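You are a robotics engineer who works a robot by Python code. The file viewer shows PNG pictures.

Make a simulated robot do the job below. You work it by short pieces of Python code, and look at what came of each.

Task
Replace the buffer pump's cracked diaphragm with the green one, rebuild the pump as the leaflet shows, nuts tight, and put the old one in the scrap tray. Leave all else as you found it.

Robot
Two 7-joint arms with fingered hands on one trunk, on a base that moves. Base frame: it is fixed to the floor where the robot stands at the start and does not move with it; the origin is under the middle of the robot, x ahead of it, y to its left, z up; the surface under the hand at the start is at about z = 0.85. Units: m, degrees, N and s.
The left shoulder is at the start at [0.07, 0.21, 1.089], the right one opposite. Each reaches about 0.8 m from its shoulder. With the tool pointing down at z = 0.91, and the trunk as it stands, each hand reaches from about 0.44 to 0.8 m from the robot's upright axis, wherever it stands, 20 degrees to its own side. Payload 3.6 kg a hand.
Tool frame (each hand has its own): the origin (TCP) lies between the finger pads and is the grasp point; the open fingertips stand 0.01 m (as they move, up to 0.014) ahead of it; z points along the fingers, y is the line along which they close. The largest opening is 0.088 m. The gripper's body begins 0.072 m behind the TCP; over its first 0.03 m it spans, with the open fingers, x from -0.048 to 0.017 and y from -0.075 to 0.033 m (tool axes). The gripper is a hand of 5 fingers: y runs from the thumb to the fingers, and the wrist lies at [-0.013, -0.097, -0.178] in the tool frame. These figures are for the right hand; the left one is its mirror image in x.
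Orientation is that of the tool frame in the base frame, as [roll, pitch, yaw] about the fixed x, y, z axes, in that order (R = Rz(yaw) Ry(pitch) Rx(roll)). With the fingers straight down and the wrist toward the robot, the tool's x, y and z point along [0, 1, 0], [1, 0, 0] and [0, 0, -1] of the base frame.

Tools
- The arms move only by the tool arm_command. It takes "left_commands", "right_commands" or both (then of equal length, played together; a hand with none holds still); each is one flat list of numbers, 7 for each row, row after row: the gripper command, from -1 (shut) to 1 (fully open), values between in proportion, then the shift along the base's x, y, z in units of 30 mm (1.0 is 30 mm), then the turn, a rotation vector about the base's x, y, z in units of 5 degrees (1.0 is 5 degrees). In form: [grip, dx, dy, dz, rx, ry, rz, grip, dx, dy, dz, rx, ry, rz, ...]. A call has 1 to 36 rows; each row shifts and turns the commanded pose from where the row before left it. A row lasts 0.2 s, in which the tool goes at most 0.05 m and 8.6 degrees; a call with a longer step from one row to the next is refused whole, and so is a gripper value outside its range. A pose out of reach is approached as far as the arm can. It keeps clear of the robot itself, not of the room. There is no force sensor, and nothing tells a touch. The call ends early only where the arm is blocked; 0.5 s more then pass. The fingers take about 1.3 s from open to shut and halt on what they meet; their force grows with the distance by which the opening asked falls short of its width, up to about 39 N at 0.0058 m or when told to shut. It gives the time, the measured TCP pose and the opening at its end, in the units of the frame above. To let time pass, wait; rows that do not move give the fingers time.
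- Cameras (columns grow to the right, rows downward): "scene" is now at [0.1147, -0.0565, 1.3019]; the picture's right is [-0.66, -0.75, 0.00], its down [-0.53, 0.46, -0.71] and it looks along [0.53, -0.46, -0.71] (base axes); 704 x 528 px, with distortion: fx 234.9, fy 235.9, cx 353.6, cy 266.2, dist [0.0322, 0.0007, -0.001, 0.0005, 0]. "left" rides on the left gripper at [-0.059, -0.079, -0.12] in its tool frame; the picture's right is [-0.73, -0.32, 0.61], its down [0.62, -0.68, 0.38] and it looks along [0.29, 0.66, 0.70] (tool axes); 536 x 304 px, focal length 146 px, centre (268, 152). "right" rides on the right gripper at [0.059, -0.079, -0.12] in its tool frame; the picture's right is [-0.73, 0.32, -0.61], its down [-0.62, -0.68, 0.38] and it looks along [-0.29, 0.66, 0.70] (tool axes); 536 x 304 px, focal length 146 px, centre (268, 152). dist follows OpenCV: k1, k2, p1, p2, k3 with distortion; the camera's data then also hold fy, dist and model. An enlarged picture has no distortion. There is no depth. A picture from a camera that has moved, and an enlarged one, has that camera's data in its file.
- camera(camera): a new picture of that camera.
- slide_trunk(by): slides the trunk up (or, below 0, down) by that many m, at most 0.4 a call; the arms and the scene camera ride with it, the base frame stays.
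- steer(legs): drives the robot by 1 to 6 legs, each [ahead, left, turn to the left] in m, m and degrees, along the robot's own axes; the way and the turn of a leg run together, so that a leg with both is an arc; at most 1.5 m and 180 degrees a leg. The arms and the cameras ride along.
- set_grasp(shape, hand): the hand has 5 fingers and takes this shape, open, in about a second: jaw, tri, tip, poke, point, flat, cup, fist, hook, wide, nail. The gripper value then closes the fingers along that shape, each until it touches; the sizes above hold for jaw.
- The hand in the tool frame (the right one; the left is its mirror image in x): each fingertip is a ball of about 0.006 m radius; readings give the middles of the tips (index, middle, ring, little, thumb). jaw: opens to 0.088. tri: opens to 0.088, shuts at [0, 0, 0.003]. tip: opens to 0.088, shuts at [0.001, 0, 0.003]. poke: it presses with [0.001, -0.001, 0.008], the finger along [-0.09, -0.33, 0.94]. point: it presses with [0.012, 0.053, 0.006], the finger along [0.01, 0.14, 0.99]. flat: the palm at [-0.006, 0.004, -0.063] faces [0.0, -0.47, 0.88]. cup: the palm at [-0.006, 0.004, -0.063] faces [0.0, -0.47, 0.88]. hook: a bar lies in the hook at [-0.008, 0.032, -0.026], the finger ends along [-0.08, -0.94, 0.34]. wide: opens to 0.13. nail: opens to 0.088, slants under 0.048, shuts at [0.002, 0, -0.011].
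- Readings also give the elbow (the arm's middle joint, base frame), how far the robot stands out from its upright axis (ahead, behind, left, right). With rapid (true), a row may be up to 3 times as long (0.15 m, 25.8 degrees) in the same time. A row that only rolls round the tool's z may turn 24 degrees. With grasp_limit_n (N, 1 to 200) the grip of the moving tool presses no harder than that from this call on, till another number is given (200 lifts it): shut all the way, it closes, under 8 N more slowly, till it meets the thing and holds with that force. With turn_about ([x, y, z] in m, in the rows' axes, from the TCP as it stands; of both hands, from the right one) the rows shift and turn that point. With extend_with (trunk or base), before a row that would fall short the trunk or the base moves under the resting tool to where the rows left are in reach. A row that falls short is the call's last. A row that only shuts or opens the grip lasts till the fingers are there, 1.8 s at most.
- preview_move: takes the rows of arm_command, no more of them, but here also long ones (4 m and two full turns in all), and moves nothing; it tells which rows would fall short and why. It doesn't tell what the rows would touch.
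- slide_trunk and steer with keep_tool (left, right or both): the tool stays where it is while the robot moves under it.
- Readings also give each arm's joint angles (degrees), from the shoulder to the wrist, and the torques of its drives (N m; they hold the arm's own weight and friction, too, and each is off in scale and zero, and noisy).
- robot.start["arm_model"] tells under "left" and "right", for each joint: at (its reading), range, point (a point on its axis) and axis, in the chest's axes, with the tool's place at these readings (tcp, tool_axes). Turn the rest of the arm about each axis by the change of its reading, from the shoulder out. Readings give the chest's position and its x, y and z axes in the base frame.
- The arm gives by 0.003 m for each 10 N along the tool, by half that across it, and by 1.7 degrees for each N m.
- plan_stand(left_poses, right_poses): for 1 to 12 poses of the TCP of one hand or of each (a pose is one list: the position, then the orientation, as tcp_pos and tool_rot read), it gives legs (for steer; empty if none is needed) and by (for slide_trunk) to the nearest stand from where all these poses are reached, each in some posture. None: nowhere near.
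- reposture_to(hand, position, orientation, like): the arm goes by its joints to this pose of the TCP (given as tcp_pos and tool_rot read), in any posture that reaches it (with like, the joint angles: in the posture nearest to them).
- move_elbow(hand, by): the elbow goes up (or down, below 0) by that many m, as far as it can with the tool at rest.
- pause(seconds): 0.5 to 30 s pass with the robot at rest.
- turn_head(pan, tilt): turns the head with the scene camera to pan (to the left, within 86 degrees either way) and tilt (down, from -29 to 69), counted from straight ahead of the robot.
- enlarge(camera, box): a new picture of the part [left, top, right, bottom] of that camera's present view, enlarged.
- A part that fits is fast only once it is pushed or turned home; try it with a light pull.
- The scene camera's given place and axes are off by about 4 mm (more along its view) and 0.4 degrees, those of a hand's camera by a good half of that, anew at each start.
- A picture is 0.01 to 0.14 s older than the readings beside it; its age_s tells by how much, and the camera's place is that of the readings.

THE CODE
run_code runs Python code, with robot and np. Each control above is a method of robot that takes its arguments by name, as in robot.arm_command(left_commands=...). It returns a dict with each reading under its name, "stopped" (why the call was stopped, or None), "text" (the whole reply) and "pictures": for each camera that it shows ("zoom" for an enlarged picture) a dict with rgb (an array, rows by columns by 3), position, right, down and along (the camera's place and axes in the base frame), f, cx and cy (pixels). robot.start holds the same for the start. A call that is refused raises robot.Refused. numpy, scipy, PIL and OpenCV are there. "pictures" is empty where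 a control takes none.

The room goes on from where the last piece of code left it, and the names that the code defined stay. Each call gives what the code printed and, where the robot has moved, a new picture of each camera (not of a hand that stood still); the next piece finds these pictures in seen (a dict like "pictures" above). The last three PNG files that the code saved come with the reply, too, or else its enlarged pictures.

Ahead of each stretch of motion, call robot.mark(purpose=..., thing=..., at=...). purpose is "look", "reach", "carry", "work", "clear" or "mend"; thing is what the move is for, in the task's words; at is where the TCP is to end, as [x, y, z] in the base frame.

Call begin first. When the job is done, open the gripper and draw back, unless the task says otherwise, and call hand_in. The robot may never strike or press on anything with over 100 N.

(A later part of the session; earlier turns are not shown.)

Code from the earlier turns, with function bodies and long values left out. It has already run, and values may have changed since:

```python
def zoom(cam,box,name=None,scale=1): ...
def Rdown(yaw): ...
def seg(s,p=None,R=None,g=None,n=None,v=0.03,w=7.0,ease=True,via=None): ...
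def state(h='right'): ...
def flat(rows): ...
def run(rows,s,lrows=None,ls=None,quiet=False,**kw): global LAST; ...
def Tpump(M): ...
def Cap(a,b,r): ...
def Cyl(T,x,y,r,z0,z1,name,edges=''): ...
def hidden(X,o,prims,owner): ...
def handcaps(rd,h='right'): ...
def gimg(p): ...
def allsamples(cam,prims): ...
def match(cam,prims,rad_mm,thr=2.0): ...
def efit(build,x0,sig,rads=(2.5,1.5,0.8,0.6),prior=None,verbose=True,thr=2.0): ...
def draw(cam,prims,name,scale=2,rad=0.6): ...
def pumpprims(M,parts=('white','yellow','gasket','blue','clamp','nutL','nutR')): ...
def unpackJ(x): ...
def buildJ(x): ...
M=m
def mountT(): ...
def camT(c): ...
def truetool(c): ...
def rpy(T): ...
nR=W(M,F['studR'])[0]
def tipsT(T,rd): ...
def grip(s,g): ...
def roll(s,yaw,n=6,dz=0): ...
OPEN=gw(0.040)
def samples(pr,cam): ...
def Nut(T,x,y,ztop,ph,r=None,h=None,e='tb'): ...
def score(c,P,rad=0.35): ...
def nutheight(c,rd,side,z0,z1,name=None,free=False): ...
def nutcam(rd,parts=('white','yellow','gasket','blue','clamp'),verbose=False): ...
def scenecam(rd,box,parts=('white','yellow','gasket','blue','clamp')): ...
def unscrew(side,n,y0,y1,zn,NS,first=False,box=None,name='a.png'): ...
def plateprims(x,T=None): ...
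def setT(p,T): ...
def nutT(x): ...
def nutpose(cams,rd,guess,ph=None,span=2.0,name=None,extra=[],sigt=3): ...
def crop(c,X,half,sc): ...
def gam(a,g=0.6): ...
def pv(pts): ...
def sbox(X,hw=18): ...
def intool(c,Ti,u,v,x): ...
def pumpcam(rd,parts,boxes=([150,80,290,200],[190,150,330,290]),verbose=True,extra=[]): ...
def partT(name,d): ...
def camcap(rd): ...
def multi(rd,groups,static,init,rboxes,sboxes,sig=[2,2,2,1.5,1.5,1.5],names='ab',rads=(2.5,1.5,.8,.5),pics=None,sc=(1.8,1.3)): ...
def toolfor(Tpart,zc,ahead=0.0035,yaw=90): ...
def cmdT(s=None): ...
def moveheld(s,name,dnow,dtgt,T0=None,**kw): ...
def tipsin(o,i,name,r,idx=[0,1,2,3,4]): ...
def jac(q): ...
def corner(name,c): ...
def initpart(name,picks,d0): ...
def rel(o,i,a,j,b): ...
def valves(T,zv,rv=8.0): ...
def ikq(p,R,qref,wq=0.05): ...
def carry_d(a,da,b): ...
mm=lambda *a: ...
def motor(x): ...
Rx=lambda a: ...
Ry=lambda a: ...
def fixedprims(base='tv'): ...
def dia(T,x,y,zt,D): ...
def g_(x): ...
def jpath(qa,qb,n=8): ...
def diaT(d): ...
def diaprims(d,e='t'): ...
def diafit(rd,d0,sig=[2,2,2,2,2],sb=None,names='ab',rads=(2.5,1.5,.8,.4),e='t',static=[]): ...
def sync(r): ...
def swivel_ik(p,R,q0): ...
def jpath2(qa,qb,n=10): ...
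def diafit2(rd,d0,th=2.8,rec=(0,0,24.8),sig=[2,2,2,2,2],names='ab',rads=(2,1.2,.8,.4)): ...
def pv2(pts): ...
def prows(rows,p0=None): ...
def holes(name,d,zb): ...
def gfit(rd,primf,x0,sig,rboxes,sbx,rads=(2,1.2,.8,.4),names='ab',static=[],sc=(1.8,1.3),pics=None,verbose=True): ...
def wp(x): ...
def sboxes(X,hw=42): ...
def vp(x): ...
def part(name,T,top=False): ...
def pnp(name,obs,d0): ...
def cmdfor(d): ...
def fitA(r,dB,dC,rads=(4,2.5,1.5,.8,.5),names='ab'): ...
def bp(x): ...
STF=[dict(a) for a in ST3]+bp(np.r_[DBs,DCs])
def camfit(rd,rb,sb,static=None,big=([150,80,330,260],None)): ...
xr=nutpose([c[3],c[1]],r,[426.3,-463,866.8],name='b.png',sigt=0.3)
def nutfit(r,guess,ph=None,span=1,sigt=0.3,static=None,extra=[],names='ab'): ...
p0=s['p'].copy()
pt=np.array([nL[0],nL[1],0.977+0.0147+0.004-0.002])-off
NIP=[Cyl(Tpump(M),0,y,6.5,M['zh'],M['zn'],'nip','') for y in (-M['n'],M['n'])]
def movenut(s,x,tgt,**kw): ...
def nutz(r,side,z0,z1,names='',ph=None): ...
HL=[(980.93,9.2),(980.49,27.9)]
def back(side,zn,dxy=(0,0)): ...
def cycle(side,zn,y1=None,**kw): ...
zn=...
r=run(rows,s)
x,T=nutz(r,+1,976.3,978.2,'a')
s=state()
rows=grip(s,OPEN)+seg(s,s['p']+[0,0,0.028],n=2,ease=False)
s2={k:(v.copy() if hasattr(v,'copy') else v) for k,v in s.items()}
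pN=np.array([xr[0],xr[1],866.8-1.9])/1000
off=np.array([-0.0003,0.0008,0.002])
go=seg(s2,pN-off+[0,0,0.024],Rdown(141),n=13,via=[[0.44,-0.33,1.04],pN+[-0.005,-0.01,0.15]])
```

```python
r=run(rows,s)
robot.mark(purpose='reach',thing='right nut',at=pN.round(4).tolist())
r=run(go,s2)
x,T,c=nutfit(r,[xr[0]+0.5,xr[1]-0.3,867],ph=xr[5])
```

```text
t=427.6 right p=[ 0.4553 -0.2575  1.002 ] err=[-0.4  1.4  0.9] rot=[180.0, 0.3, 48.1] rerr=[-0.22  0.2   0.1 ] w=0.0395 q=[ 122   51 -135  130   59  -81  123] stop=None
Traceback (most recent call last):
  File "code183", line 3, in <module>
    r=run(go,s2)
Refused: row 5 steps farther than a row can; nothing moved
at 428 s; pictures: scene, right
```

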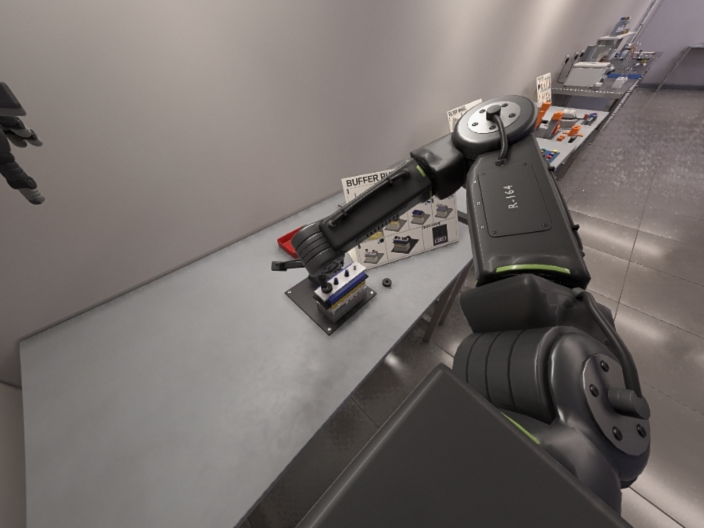

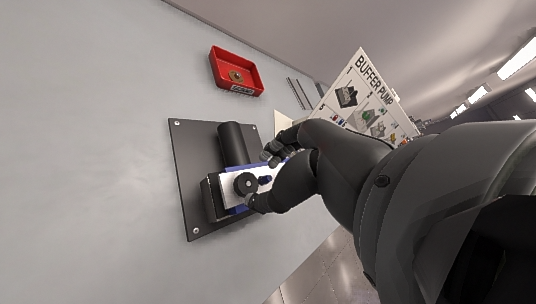

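```python
s=state()
go=seg(s,pN-off+[0,0,0.024],Rdown(141),n=16,via=[[0.44,-0.33,1.04],pN+[-0.005,-0.01,0.15]])
print(np.abs(np.array(go)[:,6]).max()*5)
r=run(go,s)
x,T,c=nutfit(r,[xr[0]+0.5,xr[1]-0.3,867],ph=xr[5])
```

```text
7.529003906249992
t=431.3 right p=[ 0.427  -0.4608  0.8866] err=[ 0.8  1.9 -0.3] rot=[179.8, 0.3, 141.1] rerr=[-0.03 -0.36  0.1 ] w=0.0396 q=[ 109   86 -138   88  135  -43  -78] stop=None
true tool [ 0.4264 -0.4603  0.8888] [179.73   0.2  141.15] d [0.2 2.4 1.9] [ 0.46 -1.39 -0.81  0.05  0.02 -0.02 -0.54  0.18  0.59 -0.02  0.01  0.  ]
nutpose 98 [ 426.78 -462.97  866.44    0.23    0.02    2.02] [0.09 0.09 0.13 0.24 0.26 0.99]
TCP - nut top [-0.38  2.63 22.35] tips [[9.4, 28.5, 19.6], [21.0, 18.7, 19.3], [-16.8, -18.2, 21.4]]
at 431 s; pictures: scene, right, a.png, b.png
```

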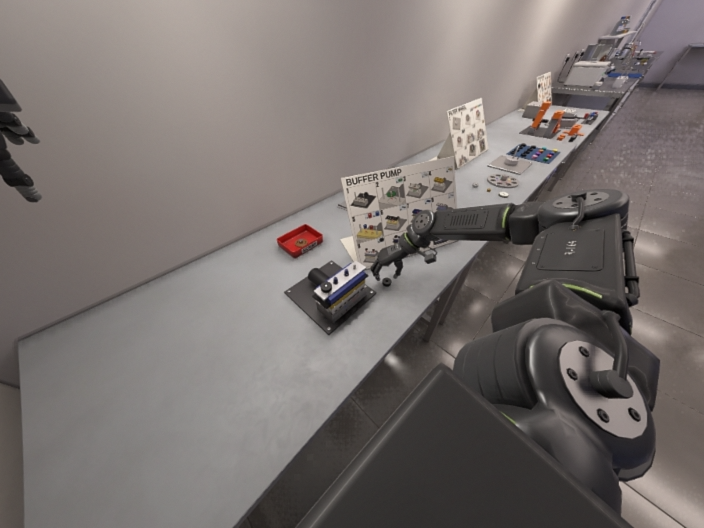

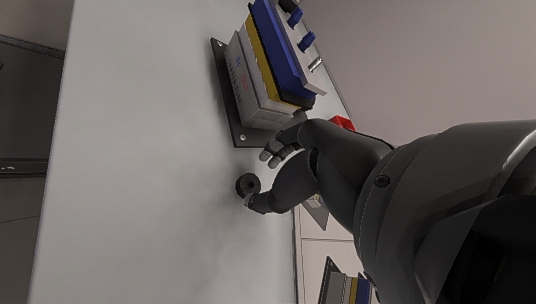

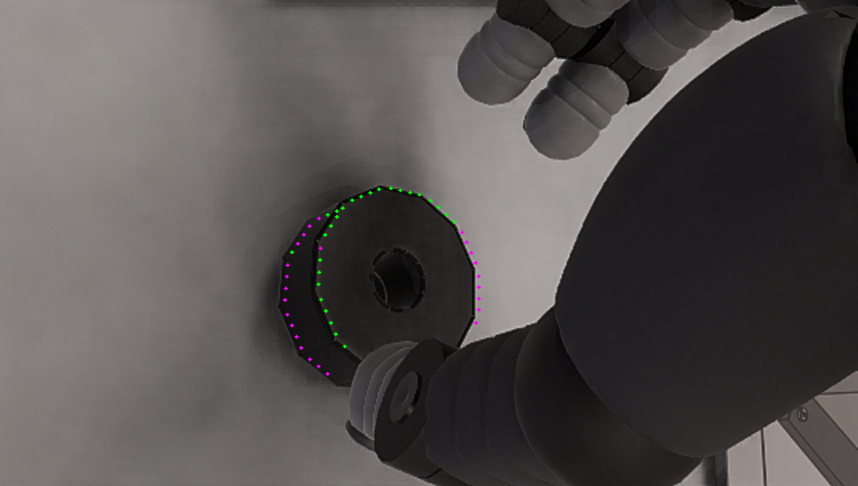

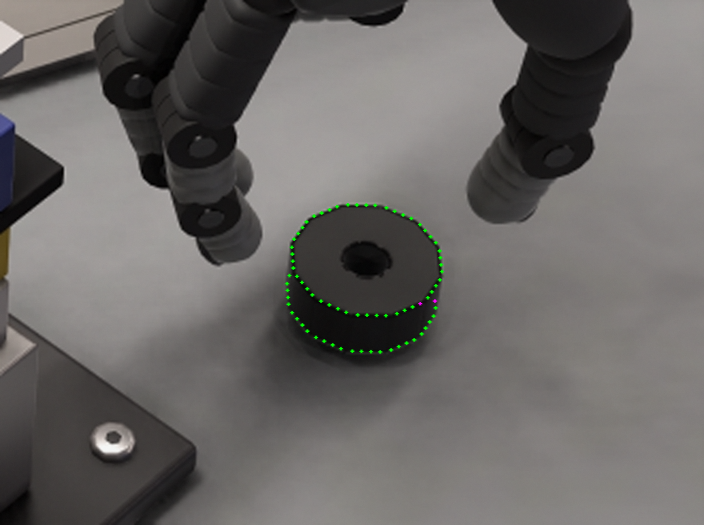

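```python
s=state()
r=run(seg(s,s['p']+[0.0,-0.0028,-0.0243],n=4),s)
x,T,c=nutfit(r,x[:3],ph=x[5],names='')
dz=T[2,3]*1000-x[2];print(dz)
assert -4<dz<-0.3 and np.linalg.norm(T[:2,3]*1000-x[:2])<3
s=state();r=run(grip(s,-1),s);print(r['right_fingertips'])
robot.mark(purpose='carry',thing='right nut onto the right stud',at=[0.464,-0.3592,0.979])
s=state();off=np.array([0.0005,0.0018,0.0018])
p0=s['p'].copy();pt=np.array([nR[0],nR[1],0.977+0.0147+0.004-0.002])-off
rows=seg(s,pt,Rdown(141),v=0.03,via=[p0+[0,0,0.16],pt+[-0.015,-0.04,0.035]])
prows(rows)
r=run(rows,s)
STF=STF+[Nut(Tpump(M),0,M['s'],977.15,0,e='')]
x,T,c=nutfit(r,[nR[0]*1000,nR[1]*1000,995.7],span=3,sigt=2,extra=NIP);print('off',x[:2]-nR[:2]*1000)
```

```text
t=432.6 right p=[ 0.4258 -0.4646  0.8633] err=[-0.4  0.9  0.7] rot=[179.9, 0.2, 141.0] rerr=[-0.05 -0.22  0.  ] w=0.0396 q=[ 104   83 -138   85  142  -41  -84] stop=None
true tool [ 0.4253 -0.4651  0.8617] [179.91   0.21 141.02] d [-0.8  0.4 -0.9] [-0.64  0.48  0.65 -0.02 -0.03 -0.   -0.56  0.16  0.51 -0.01  0.01  0.  ]
nutpose 75 [ 427.03 -463.26  866.13    0.18    0.23    1.55] [0.09 0.11 0.15 0.24 0.25 0.98]
TCP - nut top [-1.69 -1.85 -4.39] tips [[8.1, 23.9, -7.1], [19.8, 14.1, -7.4], [-18.2, -22.7, -5.3]]
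-4.390960132048349
Traceback (most recent call last):
  File "code185", line 5, in <module>
    assert -4<dz<-0.3 and np.linalg.norm(T[:2,3]*1000-x[:2])<3
           ^^^^^^^^^^^^^^^^^^^^^^^^^^^^^^^^^^^^^^^^^^^^^^^^^^^
AssertionError
at 433 s; pictures: scene, right, 1006_zoom.png, 1007_zoom.png, 1008_zoom.png
```

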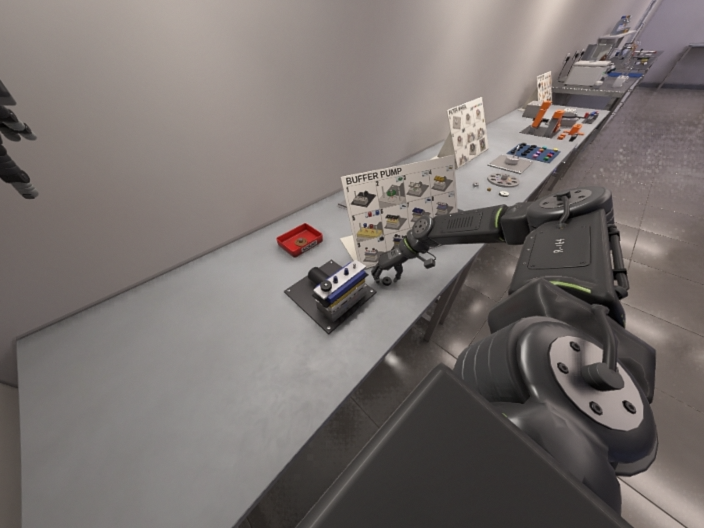

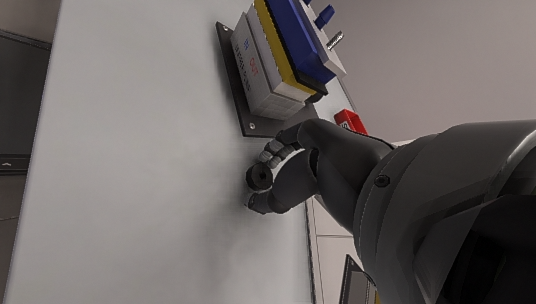

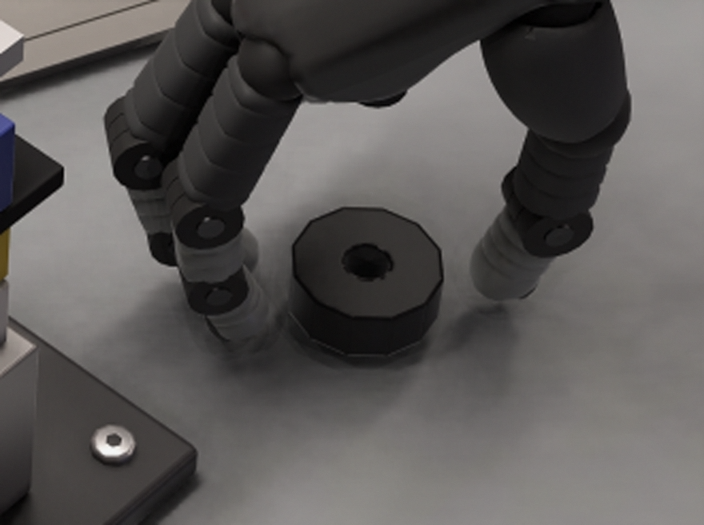

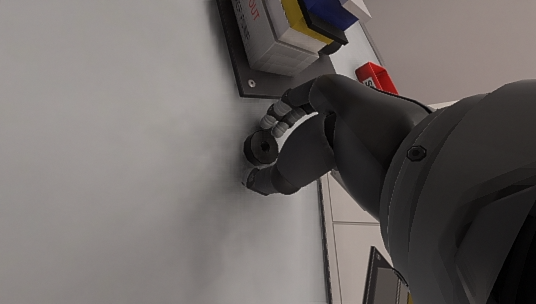

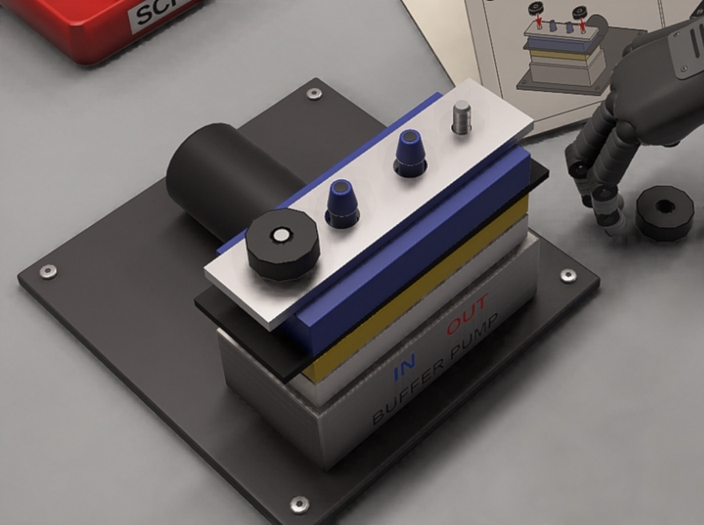

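```python
s=state();r=run(seg(s,s['p']+[0.001,0.001,0.002],n=1)+grip(s,-1),s);print(r['right_fingertips'])
robot.mark(purpose='carry',thing='right nut onto the right stud',at=[0.464,-0.3592,0.979])
s=state();off=np.array([0.0005,0.0018,0.0015])
p0=s['p'].copy();pt=np.array([nR[0],nR[1],0.977+0.0147+0.004-0.002])-off
rows=seg(s,pt,Rdown(141),v=0.03,via=[p0+[0,0,0.16],pt+[-0.015,-0.04,0.035]])
prows(rows)
r=run(rows,s)
STF=STF+[Nut(Tpump(M),0,M['s'],977.15,0,e='')]
x,T,c=nutfit(r,[nR[0]*1000,nR[1]*1000,995.7],span=3,sigt=2,extra=NIP);print('off',x[:2]-nR[:2]*1000)
```

```text
t=434.3 right p=[ 0.4266 -0.4636  0.8648] err=[-0.6  0.9  0.2] rot=[179.8, 0.2, 141.1] rerr=[ 0.03 -0.28  0.1 ] w=0.0212 q=[ 104   83 -138   85  142  -41  -84] stop=None
[[0.0075, 0.0158, 0.0032], [-0.0064, 0.0156, 0.003], [-0.0212, -0.0058, -0.0515], [-0.0298, -0.0071, -0.0559], [0.0004, -0.0182, 0.002]]
[[0.427, -0.464, 0.877], [0.428, -0.464, 0.896], [0.428, -0.461, 0.92], [0.43, -0.457, 0.947], [0.433, -0.448, 0.974], [0.438, -0.432, 0.998], [0.446, -0.409, 1.01], [0.454, -0.387, 1.008], [0.46, -0.371, 1.0], [0.464, -0.361, 0.992]]
t=436.9 right p=[ 0.4629 -0.3602  0.9938] err=[-0.6  0.8  1.6] rot=[179.9, 0.2, 141.1] rerr=[-0.05 -0.22  0.1 ] w=0.0209 q=[ 113   84 -121  105  113  -51  -41] stop=None
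Traceback (most recent call last):
  File "code186", line 9, in <module>
    x,T,c=nutfit(r,[nR[0]*1000,nR[1]*1000,995.7],span=3,sigt=2,extra=NIP);print('off',x[:2]-nR[:2]*1000)
          ~~~~~~^^^^^^^^^^^^^^^^^^^^^^^^^^^^^^^^^^^^^^^^^^^^^^^^^^^^^^^^^
  File "code175", line 10, in nutfit
    c,T=camfit(r,[[215,148,295,212]],[sbox(np.array(guess)/1000-[0,0,0.004],12)],static=static,big=([130,60,400,300],None))
        ~~~~~~^^^^^^^^^^^^^^^^^^^^^^^^^^^^^^^^^^^^^^^^^^^^^^^^^^^^^^^^^^^^^^^^^^^^^^^^^^^^^^^^^^^^^^^^^^^^^^^^^^^^^^^^^^^^^
  File "code171", line 10, in camfit
    x,sd=efit(lambda x:[(corr(rbig,CAM['right']+x[:6]),P+hc),(corr(sbig,CAM['scene']+x[6:]),P+hc+cc)],np.zeros(12),[.7,.7,.7,.08,.08,.08]*2,rads=(2,1,.6),verbose=False)
         ~~~~^^^^^^^^^^^^^^^^^^^^^^^^^^^^^^^^^^^^^^^^^^^^^^^^^^^^^^^^^^^^^^^^^^^^^^^^^^^^^^^^^^^^^^^^^^^^^^^^^^^^^^^^^^^^^^^^^^^^^^^^^^^^^^^^^^^^^^^^^^^^^^^^^^^^^^^^^^^
  File "code21", line 9, in samples
    return ap(pr['T'],np.vstack(X)),np.vstack(D)@pr['T'][:3,:3].T
                      ~~~~~~~~~^^^
ValueError: need at least one array to concatenate
at 437 s; pictures: scene, right, 1014_zoom.png, 1015_zoom.png, 1016_zoom.png
```

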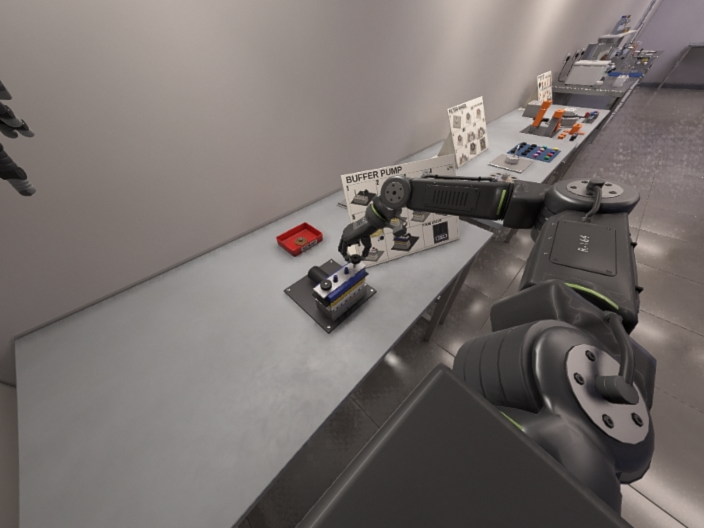

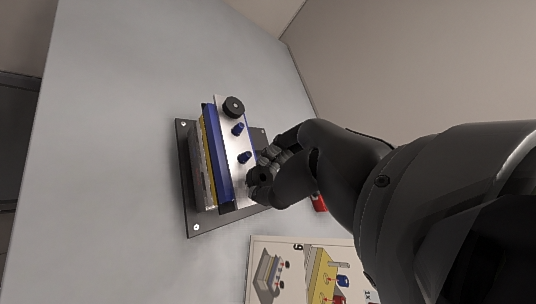

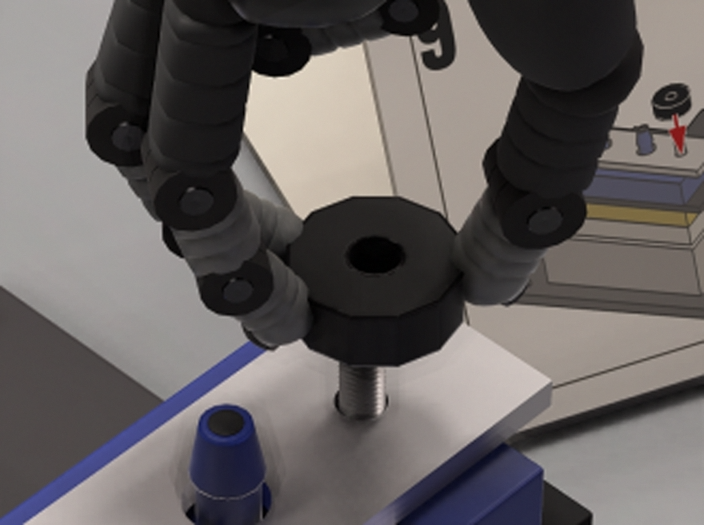

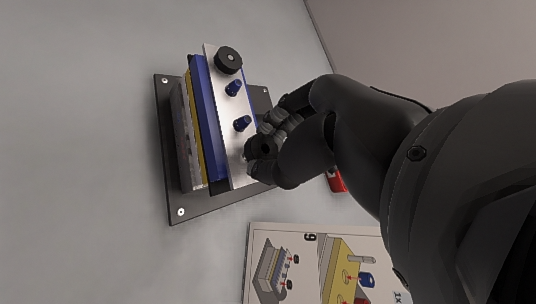

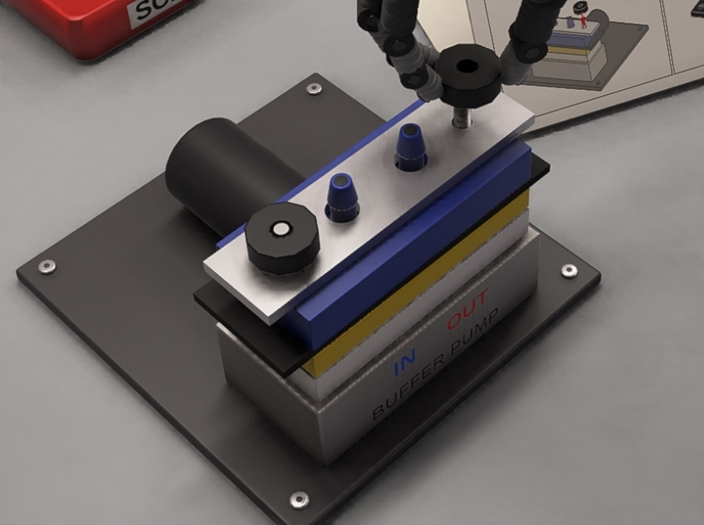

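```python
STF0=STF[:-1]
STF=STF0+[Cyl(Tpump(M),0,M['s'],14.6,966.5,977.15,'nutocc','')]
x,T,c=nutfit(r,[nR[0]*1000,nR[1]*1000,995.7],span=3,sigt=2,extra=NIP);print('off',x[:2]-nR[:2]*1000)
```

```text
true tool [ 0.4628 -0.3606  0.9943] [179.86   0.19 141.06] d [-0.8  0.4  2.1] [ 0.98 -0.27 -1.52  0.02 -0.01  0.01 -0.59  0.17  0.33 -0.02  0.01  0.  ]
nutpose 68 [ 462.78 -360.63  996.02   -0.01    1.03    3.6 ] [0.11 0.09 0.13 0.44 0.43 1.43]
TCP - nut top [-0.03  0.05 -1.75] tips [[2.7, 16.8, -5.2], [16.8, 7.5, -4.4], [-11.7, -13.9, -4.0]]
off [-1.2417 -1.4557]
at 437 s; pictures: a.png, b.png
```

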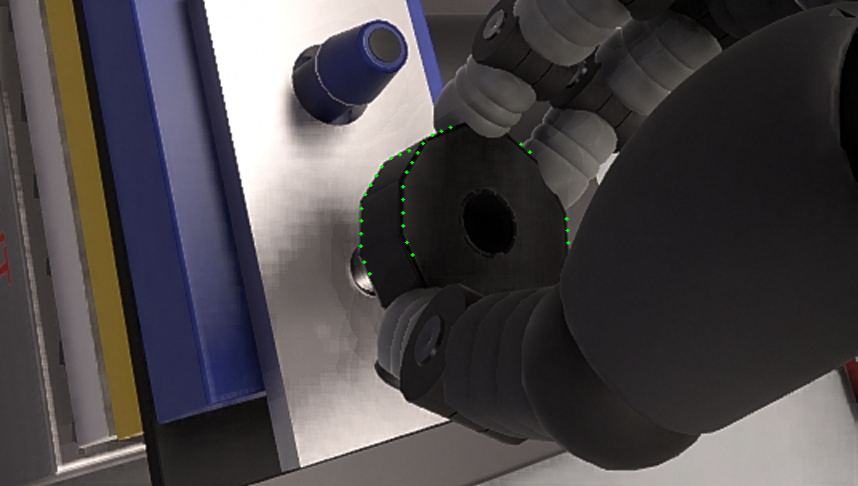

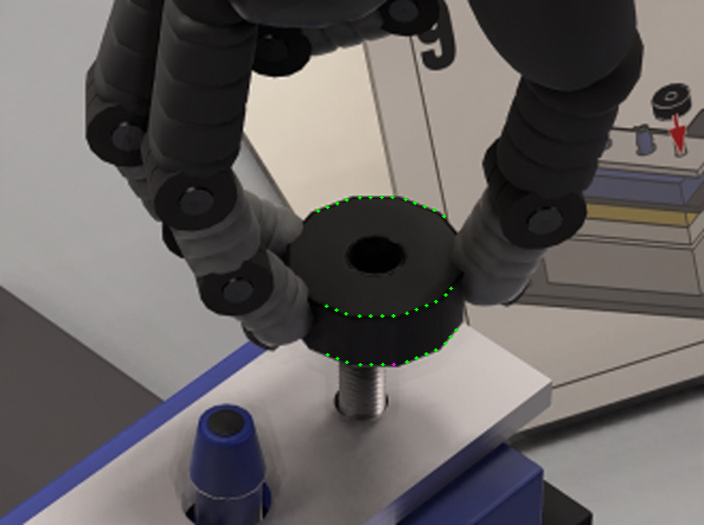

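```python
s=state()
rows=seg(s,s['p']+[0.0013,0.0012,-0.0027],n=2,ease=False)
rows+=seg(s,s['p']+[0,0,-0.0045],n=2,ease=False)
r=run(rows,s)
x,T,c=nutfit(r,[nR[0]*1000,nR[1]*1000,989],span=1,sigt=2,extra=NIP);print('off',x[:2]-nR[:2]*1000,r['right_joint torques'])
```

```text
t=438.2 right p=[ 0.4636 -0.359   0.986 ] err=[-1.2  0.8  1. ] rot=[179.9, 0.2, 141.1] rerr=[-0.05 -0.22  0.1 ] w=0.0208 q=[ 112   84 -121  105  113  -50  -41] stop=None
true tool [ 0.4639 -0.3576  0.9869] [179.91   0.19 141.11] d [-0.9  2.2  1.9] [ 0.2  -0.85  0.13  0.02  0.01  0.03 -0.55  0.13  0.22 -0.01  0.01  0.01]
nutpose 74 [ 464.2  -357.92  988.42   -0.75    0.68    4.14] [0.11 0.09 0.13 0.43 0.35 1.25]
TCP - nut top [-0.3   0.31 -1.52] tips [[2.4, 17.1, -4.8], [16.5, 7.8, -4.2], [-11.2, -15.5, -4.6]]
off [0.1791 1.2484] [5.76, -5.62, 4.68, 0.29, 0.38, 0.38, -0.04]
at 438 s; pictures: scene, right, a.png, b.png
```

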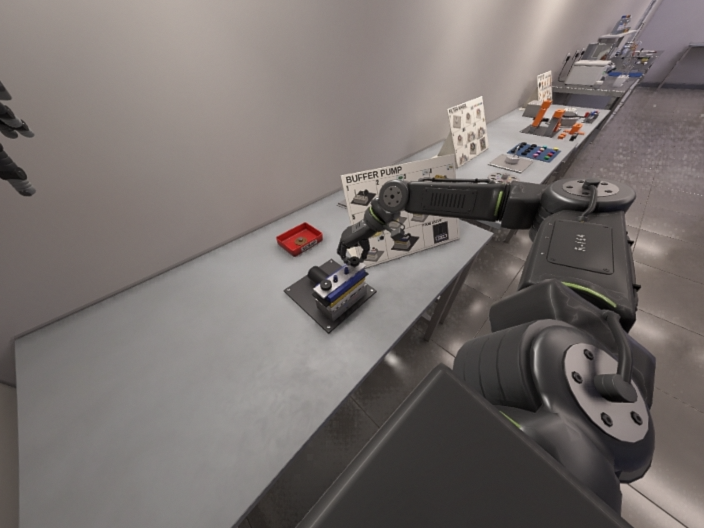

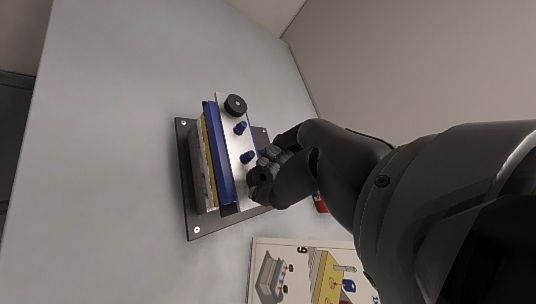

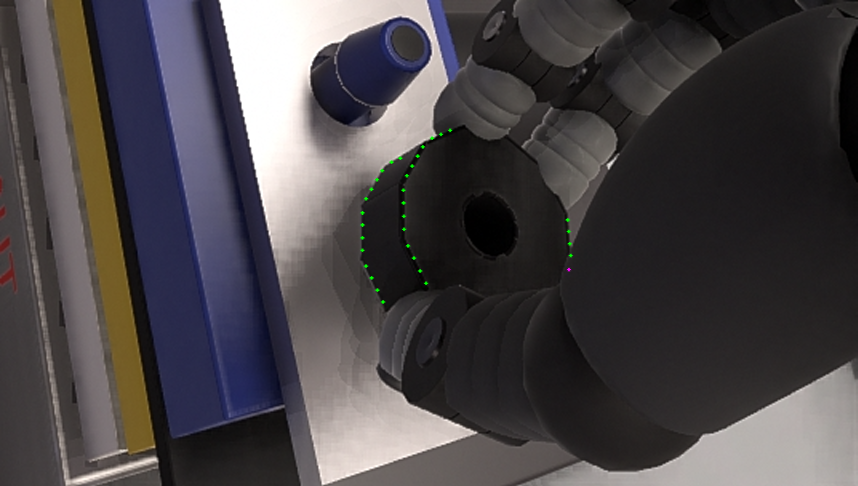

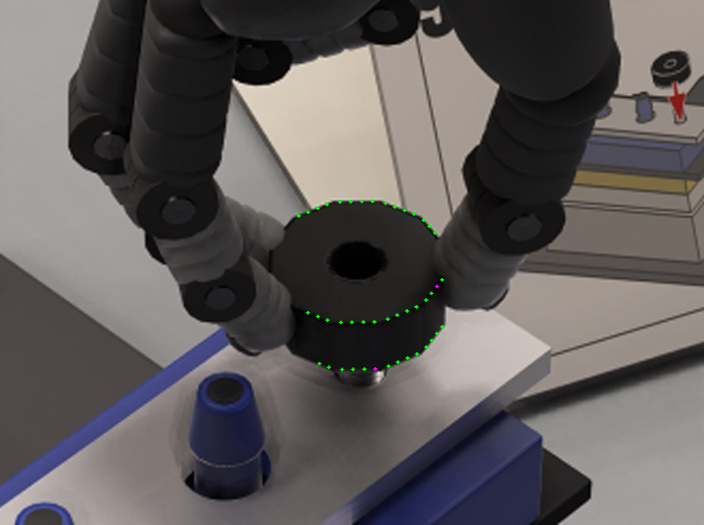

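```python
s=state()
r=run(seg(s,s['p']+[0,-0.0013,-0.0088],n=4),s)
z0,T=nutz(r,-1,979,983.5,'ab');print(r['right_joint torques'])
for y in (34,37,40):
    s=state();rows=roll(s,y,dz=-0.0004);print(y,robot.preview_move(right_commands=flat(rows))['text'].split('right fingertips')[0])
```

```text
t=439.4 right p=[ 0.4638 -0.3581  0.9789] err=[-1.   3.   2.7] rot=[179.7, 0.1, 141.0] rerr=[ 0.17 -0.27  0.  ] w=0.0207 q=[ 111   83 -122  104  114  -48  -42] stop=None
true tool [ 0.4642 -0.3583  0.9788] [179.77   0.16 141.1 ] d [-0.6  2.7  2.6] [-0.1  -0.79 -0.34  0.05 -0.01  0.02 -0.56  0.17  0.28 -0.01  0.01  0.01]
nut top 981.04 phase 4.2 off [-0.06  0.28] n [30, 37] TCP-top [ 0.2  0.8 -2.3]
[4.87, -7.15, 4.2, -0.4, 0.24, 0.53, -0.1]
34 every row is in reach

37 every row is in reach

40 every row is in reach
at 439 s; pictures: scene, right, a.png, b.png
```

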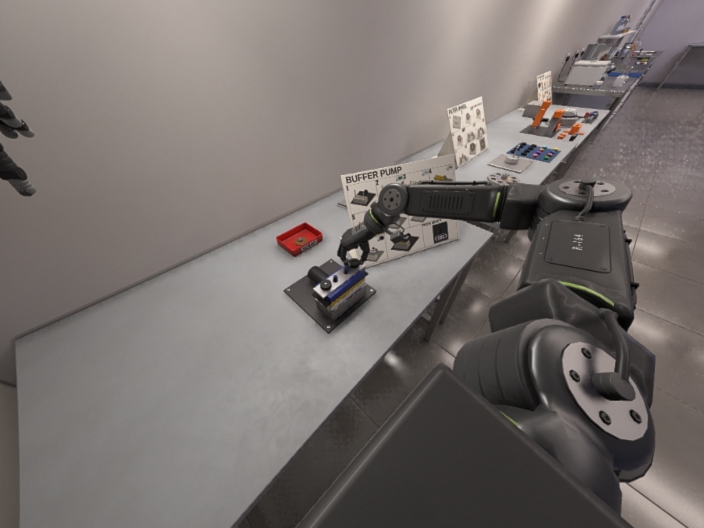

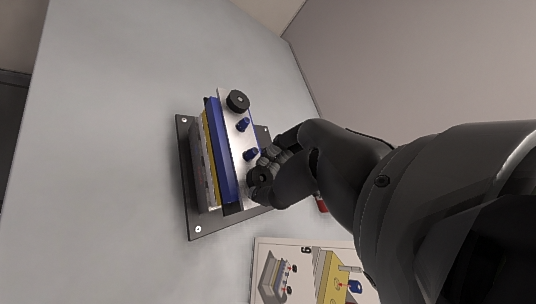

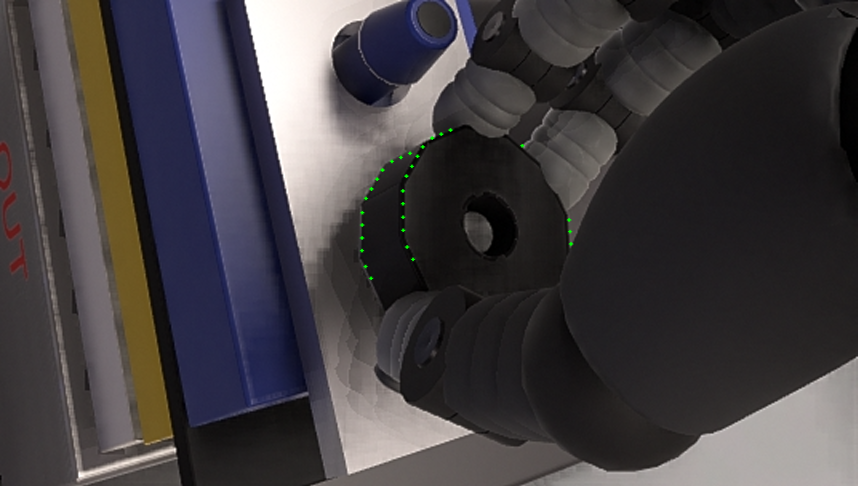

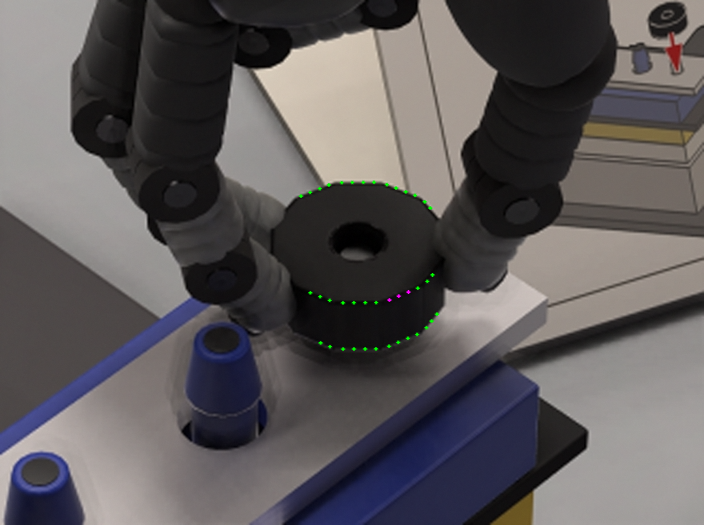

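```python
robot.mark(purpose='work',thing='screw the right nut down',at=[0.464,-0.3592,0.975])
HR=[(z0[0],z0[1]%30)]
s=state();rows=roll(s,35,dz=-0.0007)
r=run(rows,s);print(r['right_joint torques'],r['right_fingertips'],r['right_elbow'])
s=state();rows=grip(s,OPEN)+roll(s,141,dz=(980.7-2.0-2.2)/1000-s['p'][2]);r=run(rows,s)
x,T=nutz(r,-1,979.5,982,'ab');zn=x[0];HR.append((x[0],x[1]%30))
```

```text
t=441.1 right p=[ 0.464  -0.3587  0.9779] err=[-0.8  2.4  2.4] rot=[179.9, 0.4, 35.1] rerr=[-0.31  0.27  0.1 ] w=0.0208 q=[ 124   64 -140  123   56  -81  117] stop=None
[5.67, -6.05, 3.19, -0.38, 0.05, -0.2, -0.06] [[0.0085, 0.0147, 0.0035], [-0.008, 0.0176, 0.0029], [-0.0213, -0.005, -0.0534], [-0.0309, -0.0064, -0.0578], [-0.0017, -0.0185, 0.0021]] [0.2094, -0.4775, 1.2714]
t=443.9 right p=[ 0.465  -0.3608  0.9783] err=[0.2 0.3 1.8] rot=[179.6, 0.2, 141.1] rerr=[ 0.19 -0.41  0.1 ] w=0.0392 q=[ 113   83 -124  104  114  -48  -43] stop=None
true tool [ 0.4651 -0.3596  0.9785] [179.63   0.15 141.12] d [0.3 1.5 2. ] [ 0.48 -1.46 -0.16  0.08  0.02  0.04 -0.6   0.2   0.28 -0.01  0.01  0.02]
nut top 980.58 phase 19.2 off [0.04 0.26] n [56, 65] TCP-top [ 1.1 -0.4 -2.1]
at 444 s; pictures: scene, right, a.png, b.png
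```

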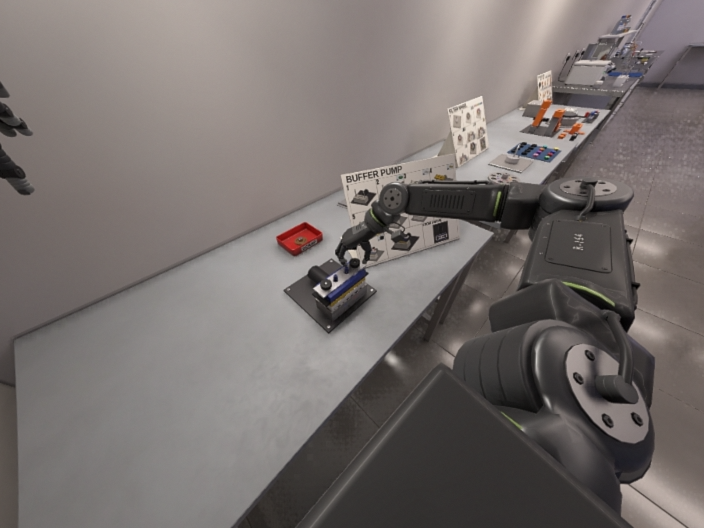

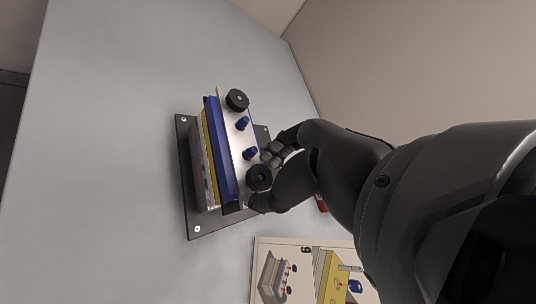

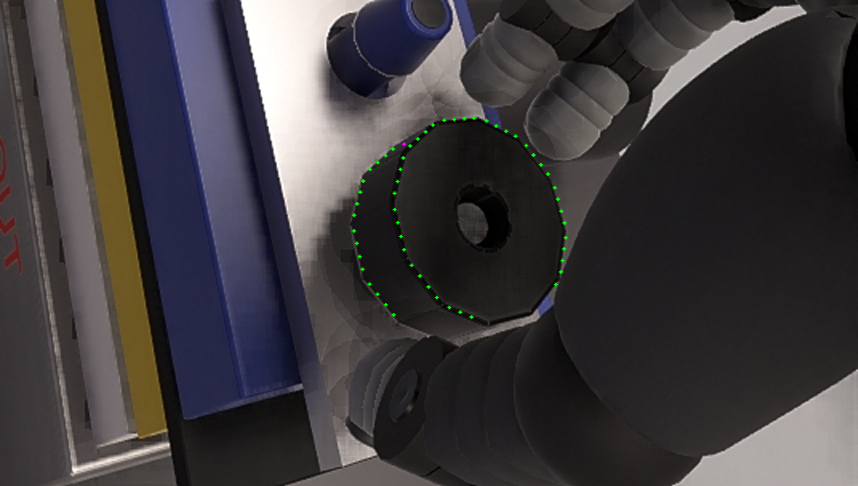

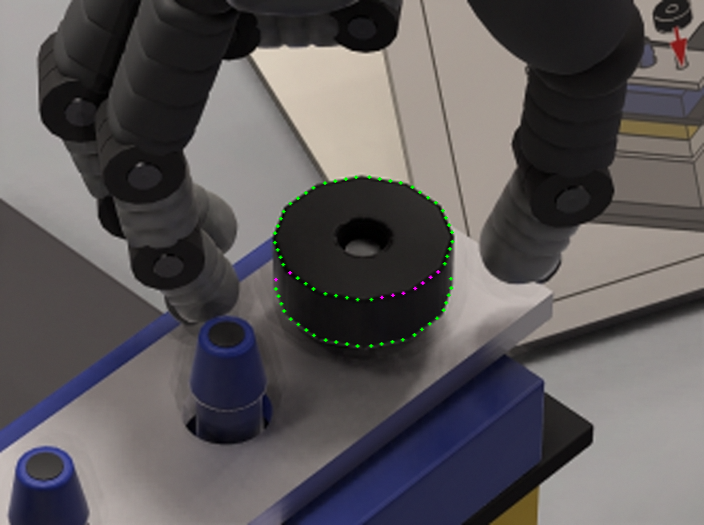

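```python
for i in range(5):
    r=cycle(-1,zn,35);x,T=nutz(r,-1,zn-1.2,zn+0.8,'ab');d=x[0]-zn;zn=x[0];HR.append((x[0],x[1]%30));print(r['time'],round(d,2))
    if d>-0.12 or d<-0.7: break
```

```text
true tool [ 0.4643 -0.3598  0.978 ] [179.84   0.25 141.11] d [-0.5  1.3  2. ] [ 0.3  -0.16 -0.37  0.03  0.02  0.02 -0.6   0.21  0.25 -0.01  0.01  0.02]
nut top 980.20 phase 9.2 off [0.08 0.23] n [58, 64] TCP-top [ 0.3 -0.6 -2.2]
449.1 -0.39
true tool [ 0.4645 -0.36    0.9779] [-179.98    0.23  141.04] d [-0.3  1.1  2.3] [ 0.76 -0.48  0.25  0.04  0.04  0.04 -0.55  0.17  0.32 -0.01  0.01  0.02]
nut top 979.81 phase 1.7 off [0.14 0.22] n [53, 63] TCP-top [ 0.5 -0.8 -1.9]
454.3 -0.38
true tool [ 0.4652 -0.3593  0.9781] [-179.96    0.34  141.25] d [0.4 1.8 2.8] [ 0.42 -0.57 -1.11  0.04  0.    0.04 -0.58  0.2   0.3  -0.01  0.02  0.02]
nut top 979.49 phase 27.9 off [0.14 0.18] n [51, 63] TCP-top [ 1.2 -0.1 -1.4]
459.1 -0.32
true tool [ 0.4648 -0.3605  0.977 ] [179.65   0.29 141.2 ] d [-0.1  0.6  2.1] [ 0.37 -0.27  0.17  0.03  0.02  0.01 -0.59  0.17  0.37 -0.01  0.01  0.02]
nut top 979.23 phase 24.7 off [0.04 0.27] n [55, 65] TCP-top [ 0.7 -1.3 -2.2]
464.1 -0.26
true tool [ 0.4645 -0.3592  0.9764] [179.79   0.16 141.14] d [-0.3  1.9  1.7] [-0.51 -0.39 -0.11  0.03 -0.02  0.03 -0.61  0.13  0.43 -0.01  0.01  0.02]
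nut top 978.93 phase 24.2 off [0.04 0.24] n [52, 64] TCP-top [ 0.5 -0.  -2.5]
469.3 -0.3
at 469 s; pictures: scene, a.png, b.png
```

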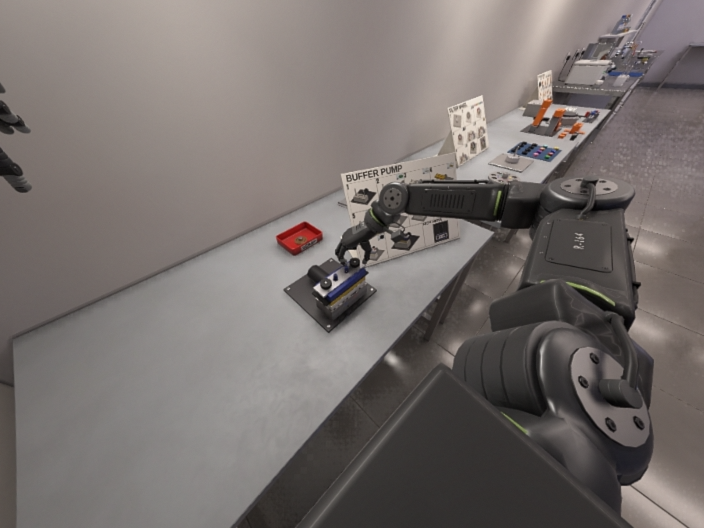

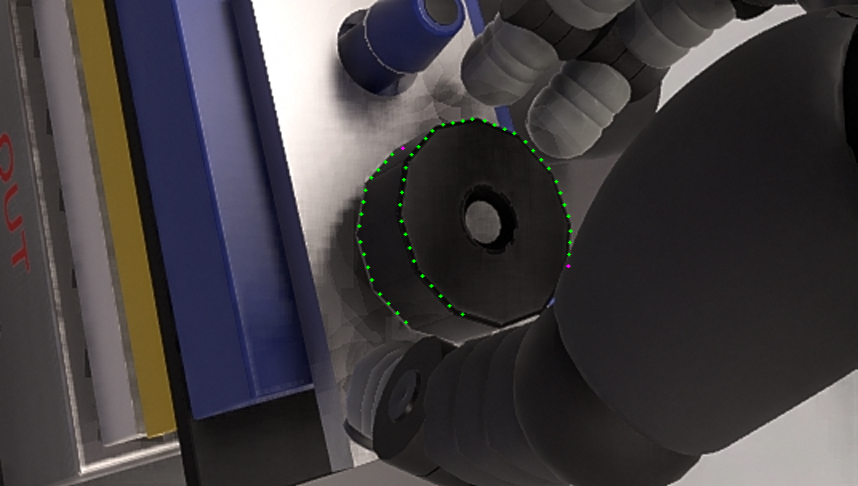

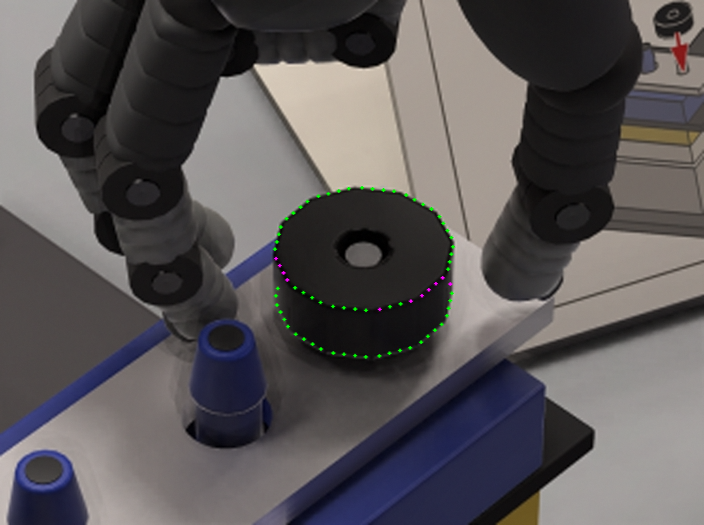

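```python
print(r['chest position'])
for i in range(6):
    r=cycle(-1,zn,35);x,T=nutz(r,-1,zn-1.2,zn+0.8,'ab');d=x[0]-zn;zn=x[0];HR.append((x[0],x[1]%30));print(r['time'],round(d,2))
    if d>-0.15 or d<-0.7 or zn<977.35: break
print(r['chest position'])
```

```text
[0.0026, -0.0017, 1.2022]
true tool [ 0.4643 -0.3592  0.9768] [179.83   0.34 141.16] d [-0.5  1.8  2.4] [-0.46 -0.4  -0.25  0.03 -0.02  0.02 -0.61  0.19  0.44 -0.01  0.01  0.02]
nut top 978.61 phase 12.7 off [0.02 0.28] n [55, 70] TCP-top [ 0.3 -0.1 -1.9]
474.3 -0.31
true tool [ 0.4645 -0.3593  0.9746] [179.96   0.2  141.06] d [-0.3  1.7  0.6] [ 1.28 -0.86  0.09  0.04  0.05  0.   -0.61  0.1   0.4  -0.01  0.01  0.02]
nut top 978.14 phase 4.5 off [0.15 0.14] n [48, 68] TCP-top [ 0.5 -0.2 -3.5]
479.3 -0.47
true tool [ 0.4639 -0.3593  0.9752] [-179.94    0.2   141.23] d [-0.9  1.8  1.6] [-0.1   1.16 -0.19 -0.04  0.01 -0.01 -0.58  0.13  0.44 -0.01  0.01  0.02]
nut top 977.98 phase 3.9 off [0.03 0.28] n [50, 67] TCP-top [-0.1 -0.1 -2.8]
484.3 -0.17
true tool [ 0.4642 -0.3597  0.9755] [179.71   0.25 141.24] d [-0.6  1.4  2.1] [-0.02 -1.42  0.47  0.07  0.    0.02 -0.52  0.2   0.36 -0.01  0.01  0.02]
nut top 977.47 phase 21.2 off [0.12 0.19] n [50, 67] TCP-top [ 0.2 -0.5 -2. ]
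489.4 -0.51
true tool [ 0.4647 -0.3587  0.9752] [-179.9     0.22  141.22] d [-0.1  2.3  2.3] [-0.05 -0.39 -0.66  0.04 -0.01  0.01 -0.56  0.12  0.3  -0.01  0.01  0.02]
nut top 977.30 phase 17.0 off [0.03 0.24] n [51, 68] TCP-top [ 0.7  0.4 -2.1]
494.6 -0.17
[0.0029, -0.0014, 1.1971]
at 495 s; pictures: scene, a.png, b.png
```

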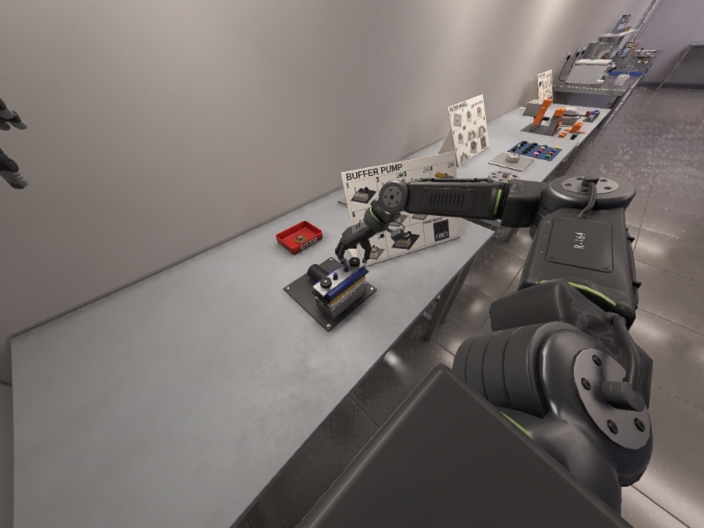

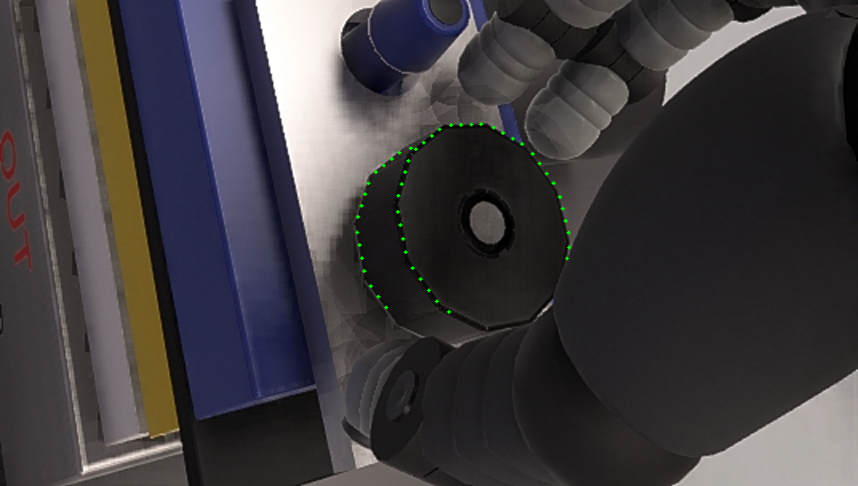

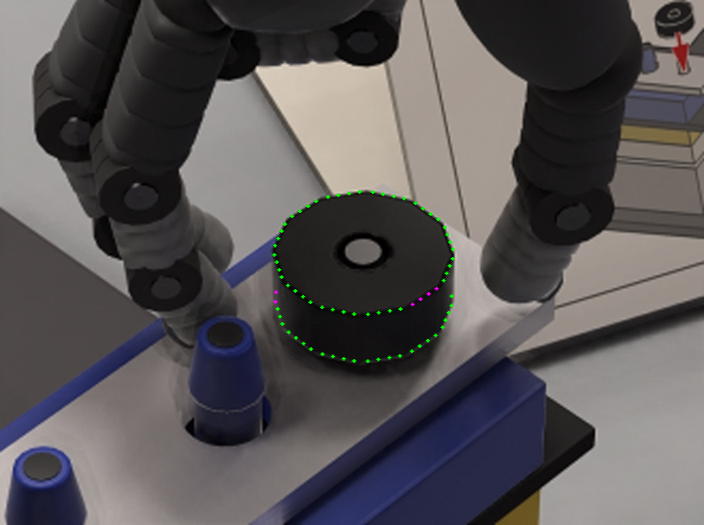

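```python
robot.mark(purpose='work',thing='tighten the right nut',at=[0.464,-0.3592,0.975])
pre=zoom('scene',sbox(nR,7));
s=state();rows=grip(s,-1)+roll(s,76,n=5,dz=-0.0002)
r=run(rows,s,grasp_limit_n=30);print(r['right_joint torques'],r['right_fingertips'])
x,T=nutz(r,-1,976.2,978,'ab');HR.append((x[0],x[1]%30))
```

```text
t=497.2 right p=[ 0.4626 -0.3589  0.9723] err=[-2.2  2.2 -0.4] rot=[179.8, 0.0, 76.1] rerr=[-0.05 -0.19  0.1 ] w=0.0136 q=[ 114   84 -124  125   51  -61   67] stop=None
[5.4, -7.14, 4.55, -0.11, -0.18, 0.33, 0.16] [[0.0126, 0.0107, 0.0026], [-0.0095, 0.0147, 0.0039], [-0.0215, -0.0052, -0.0541], [-0.0318, -0.0042, -0.0591], [-0.0018, -0.0168, 0.0023]]
true tool [ 0.4632 -0.359   0.9749] [179.83  -0.07  76.29] d [-1.7  2.1  2.2] [-0.26 -0.27 -1.75 -0.04 -0.01  0.01 -0.55  0.03  0.08 -0.02  0.01  0.  ]
nut top 976.77 phase 5.4 off [0.05 0.02] n [23, 18] TCP-top [-0.9  0.2 -1.8]
at 497 s; pictures: scene, right, a.png, b.png
```

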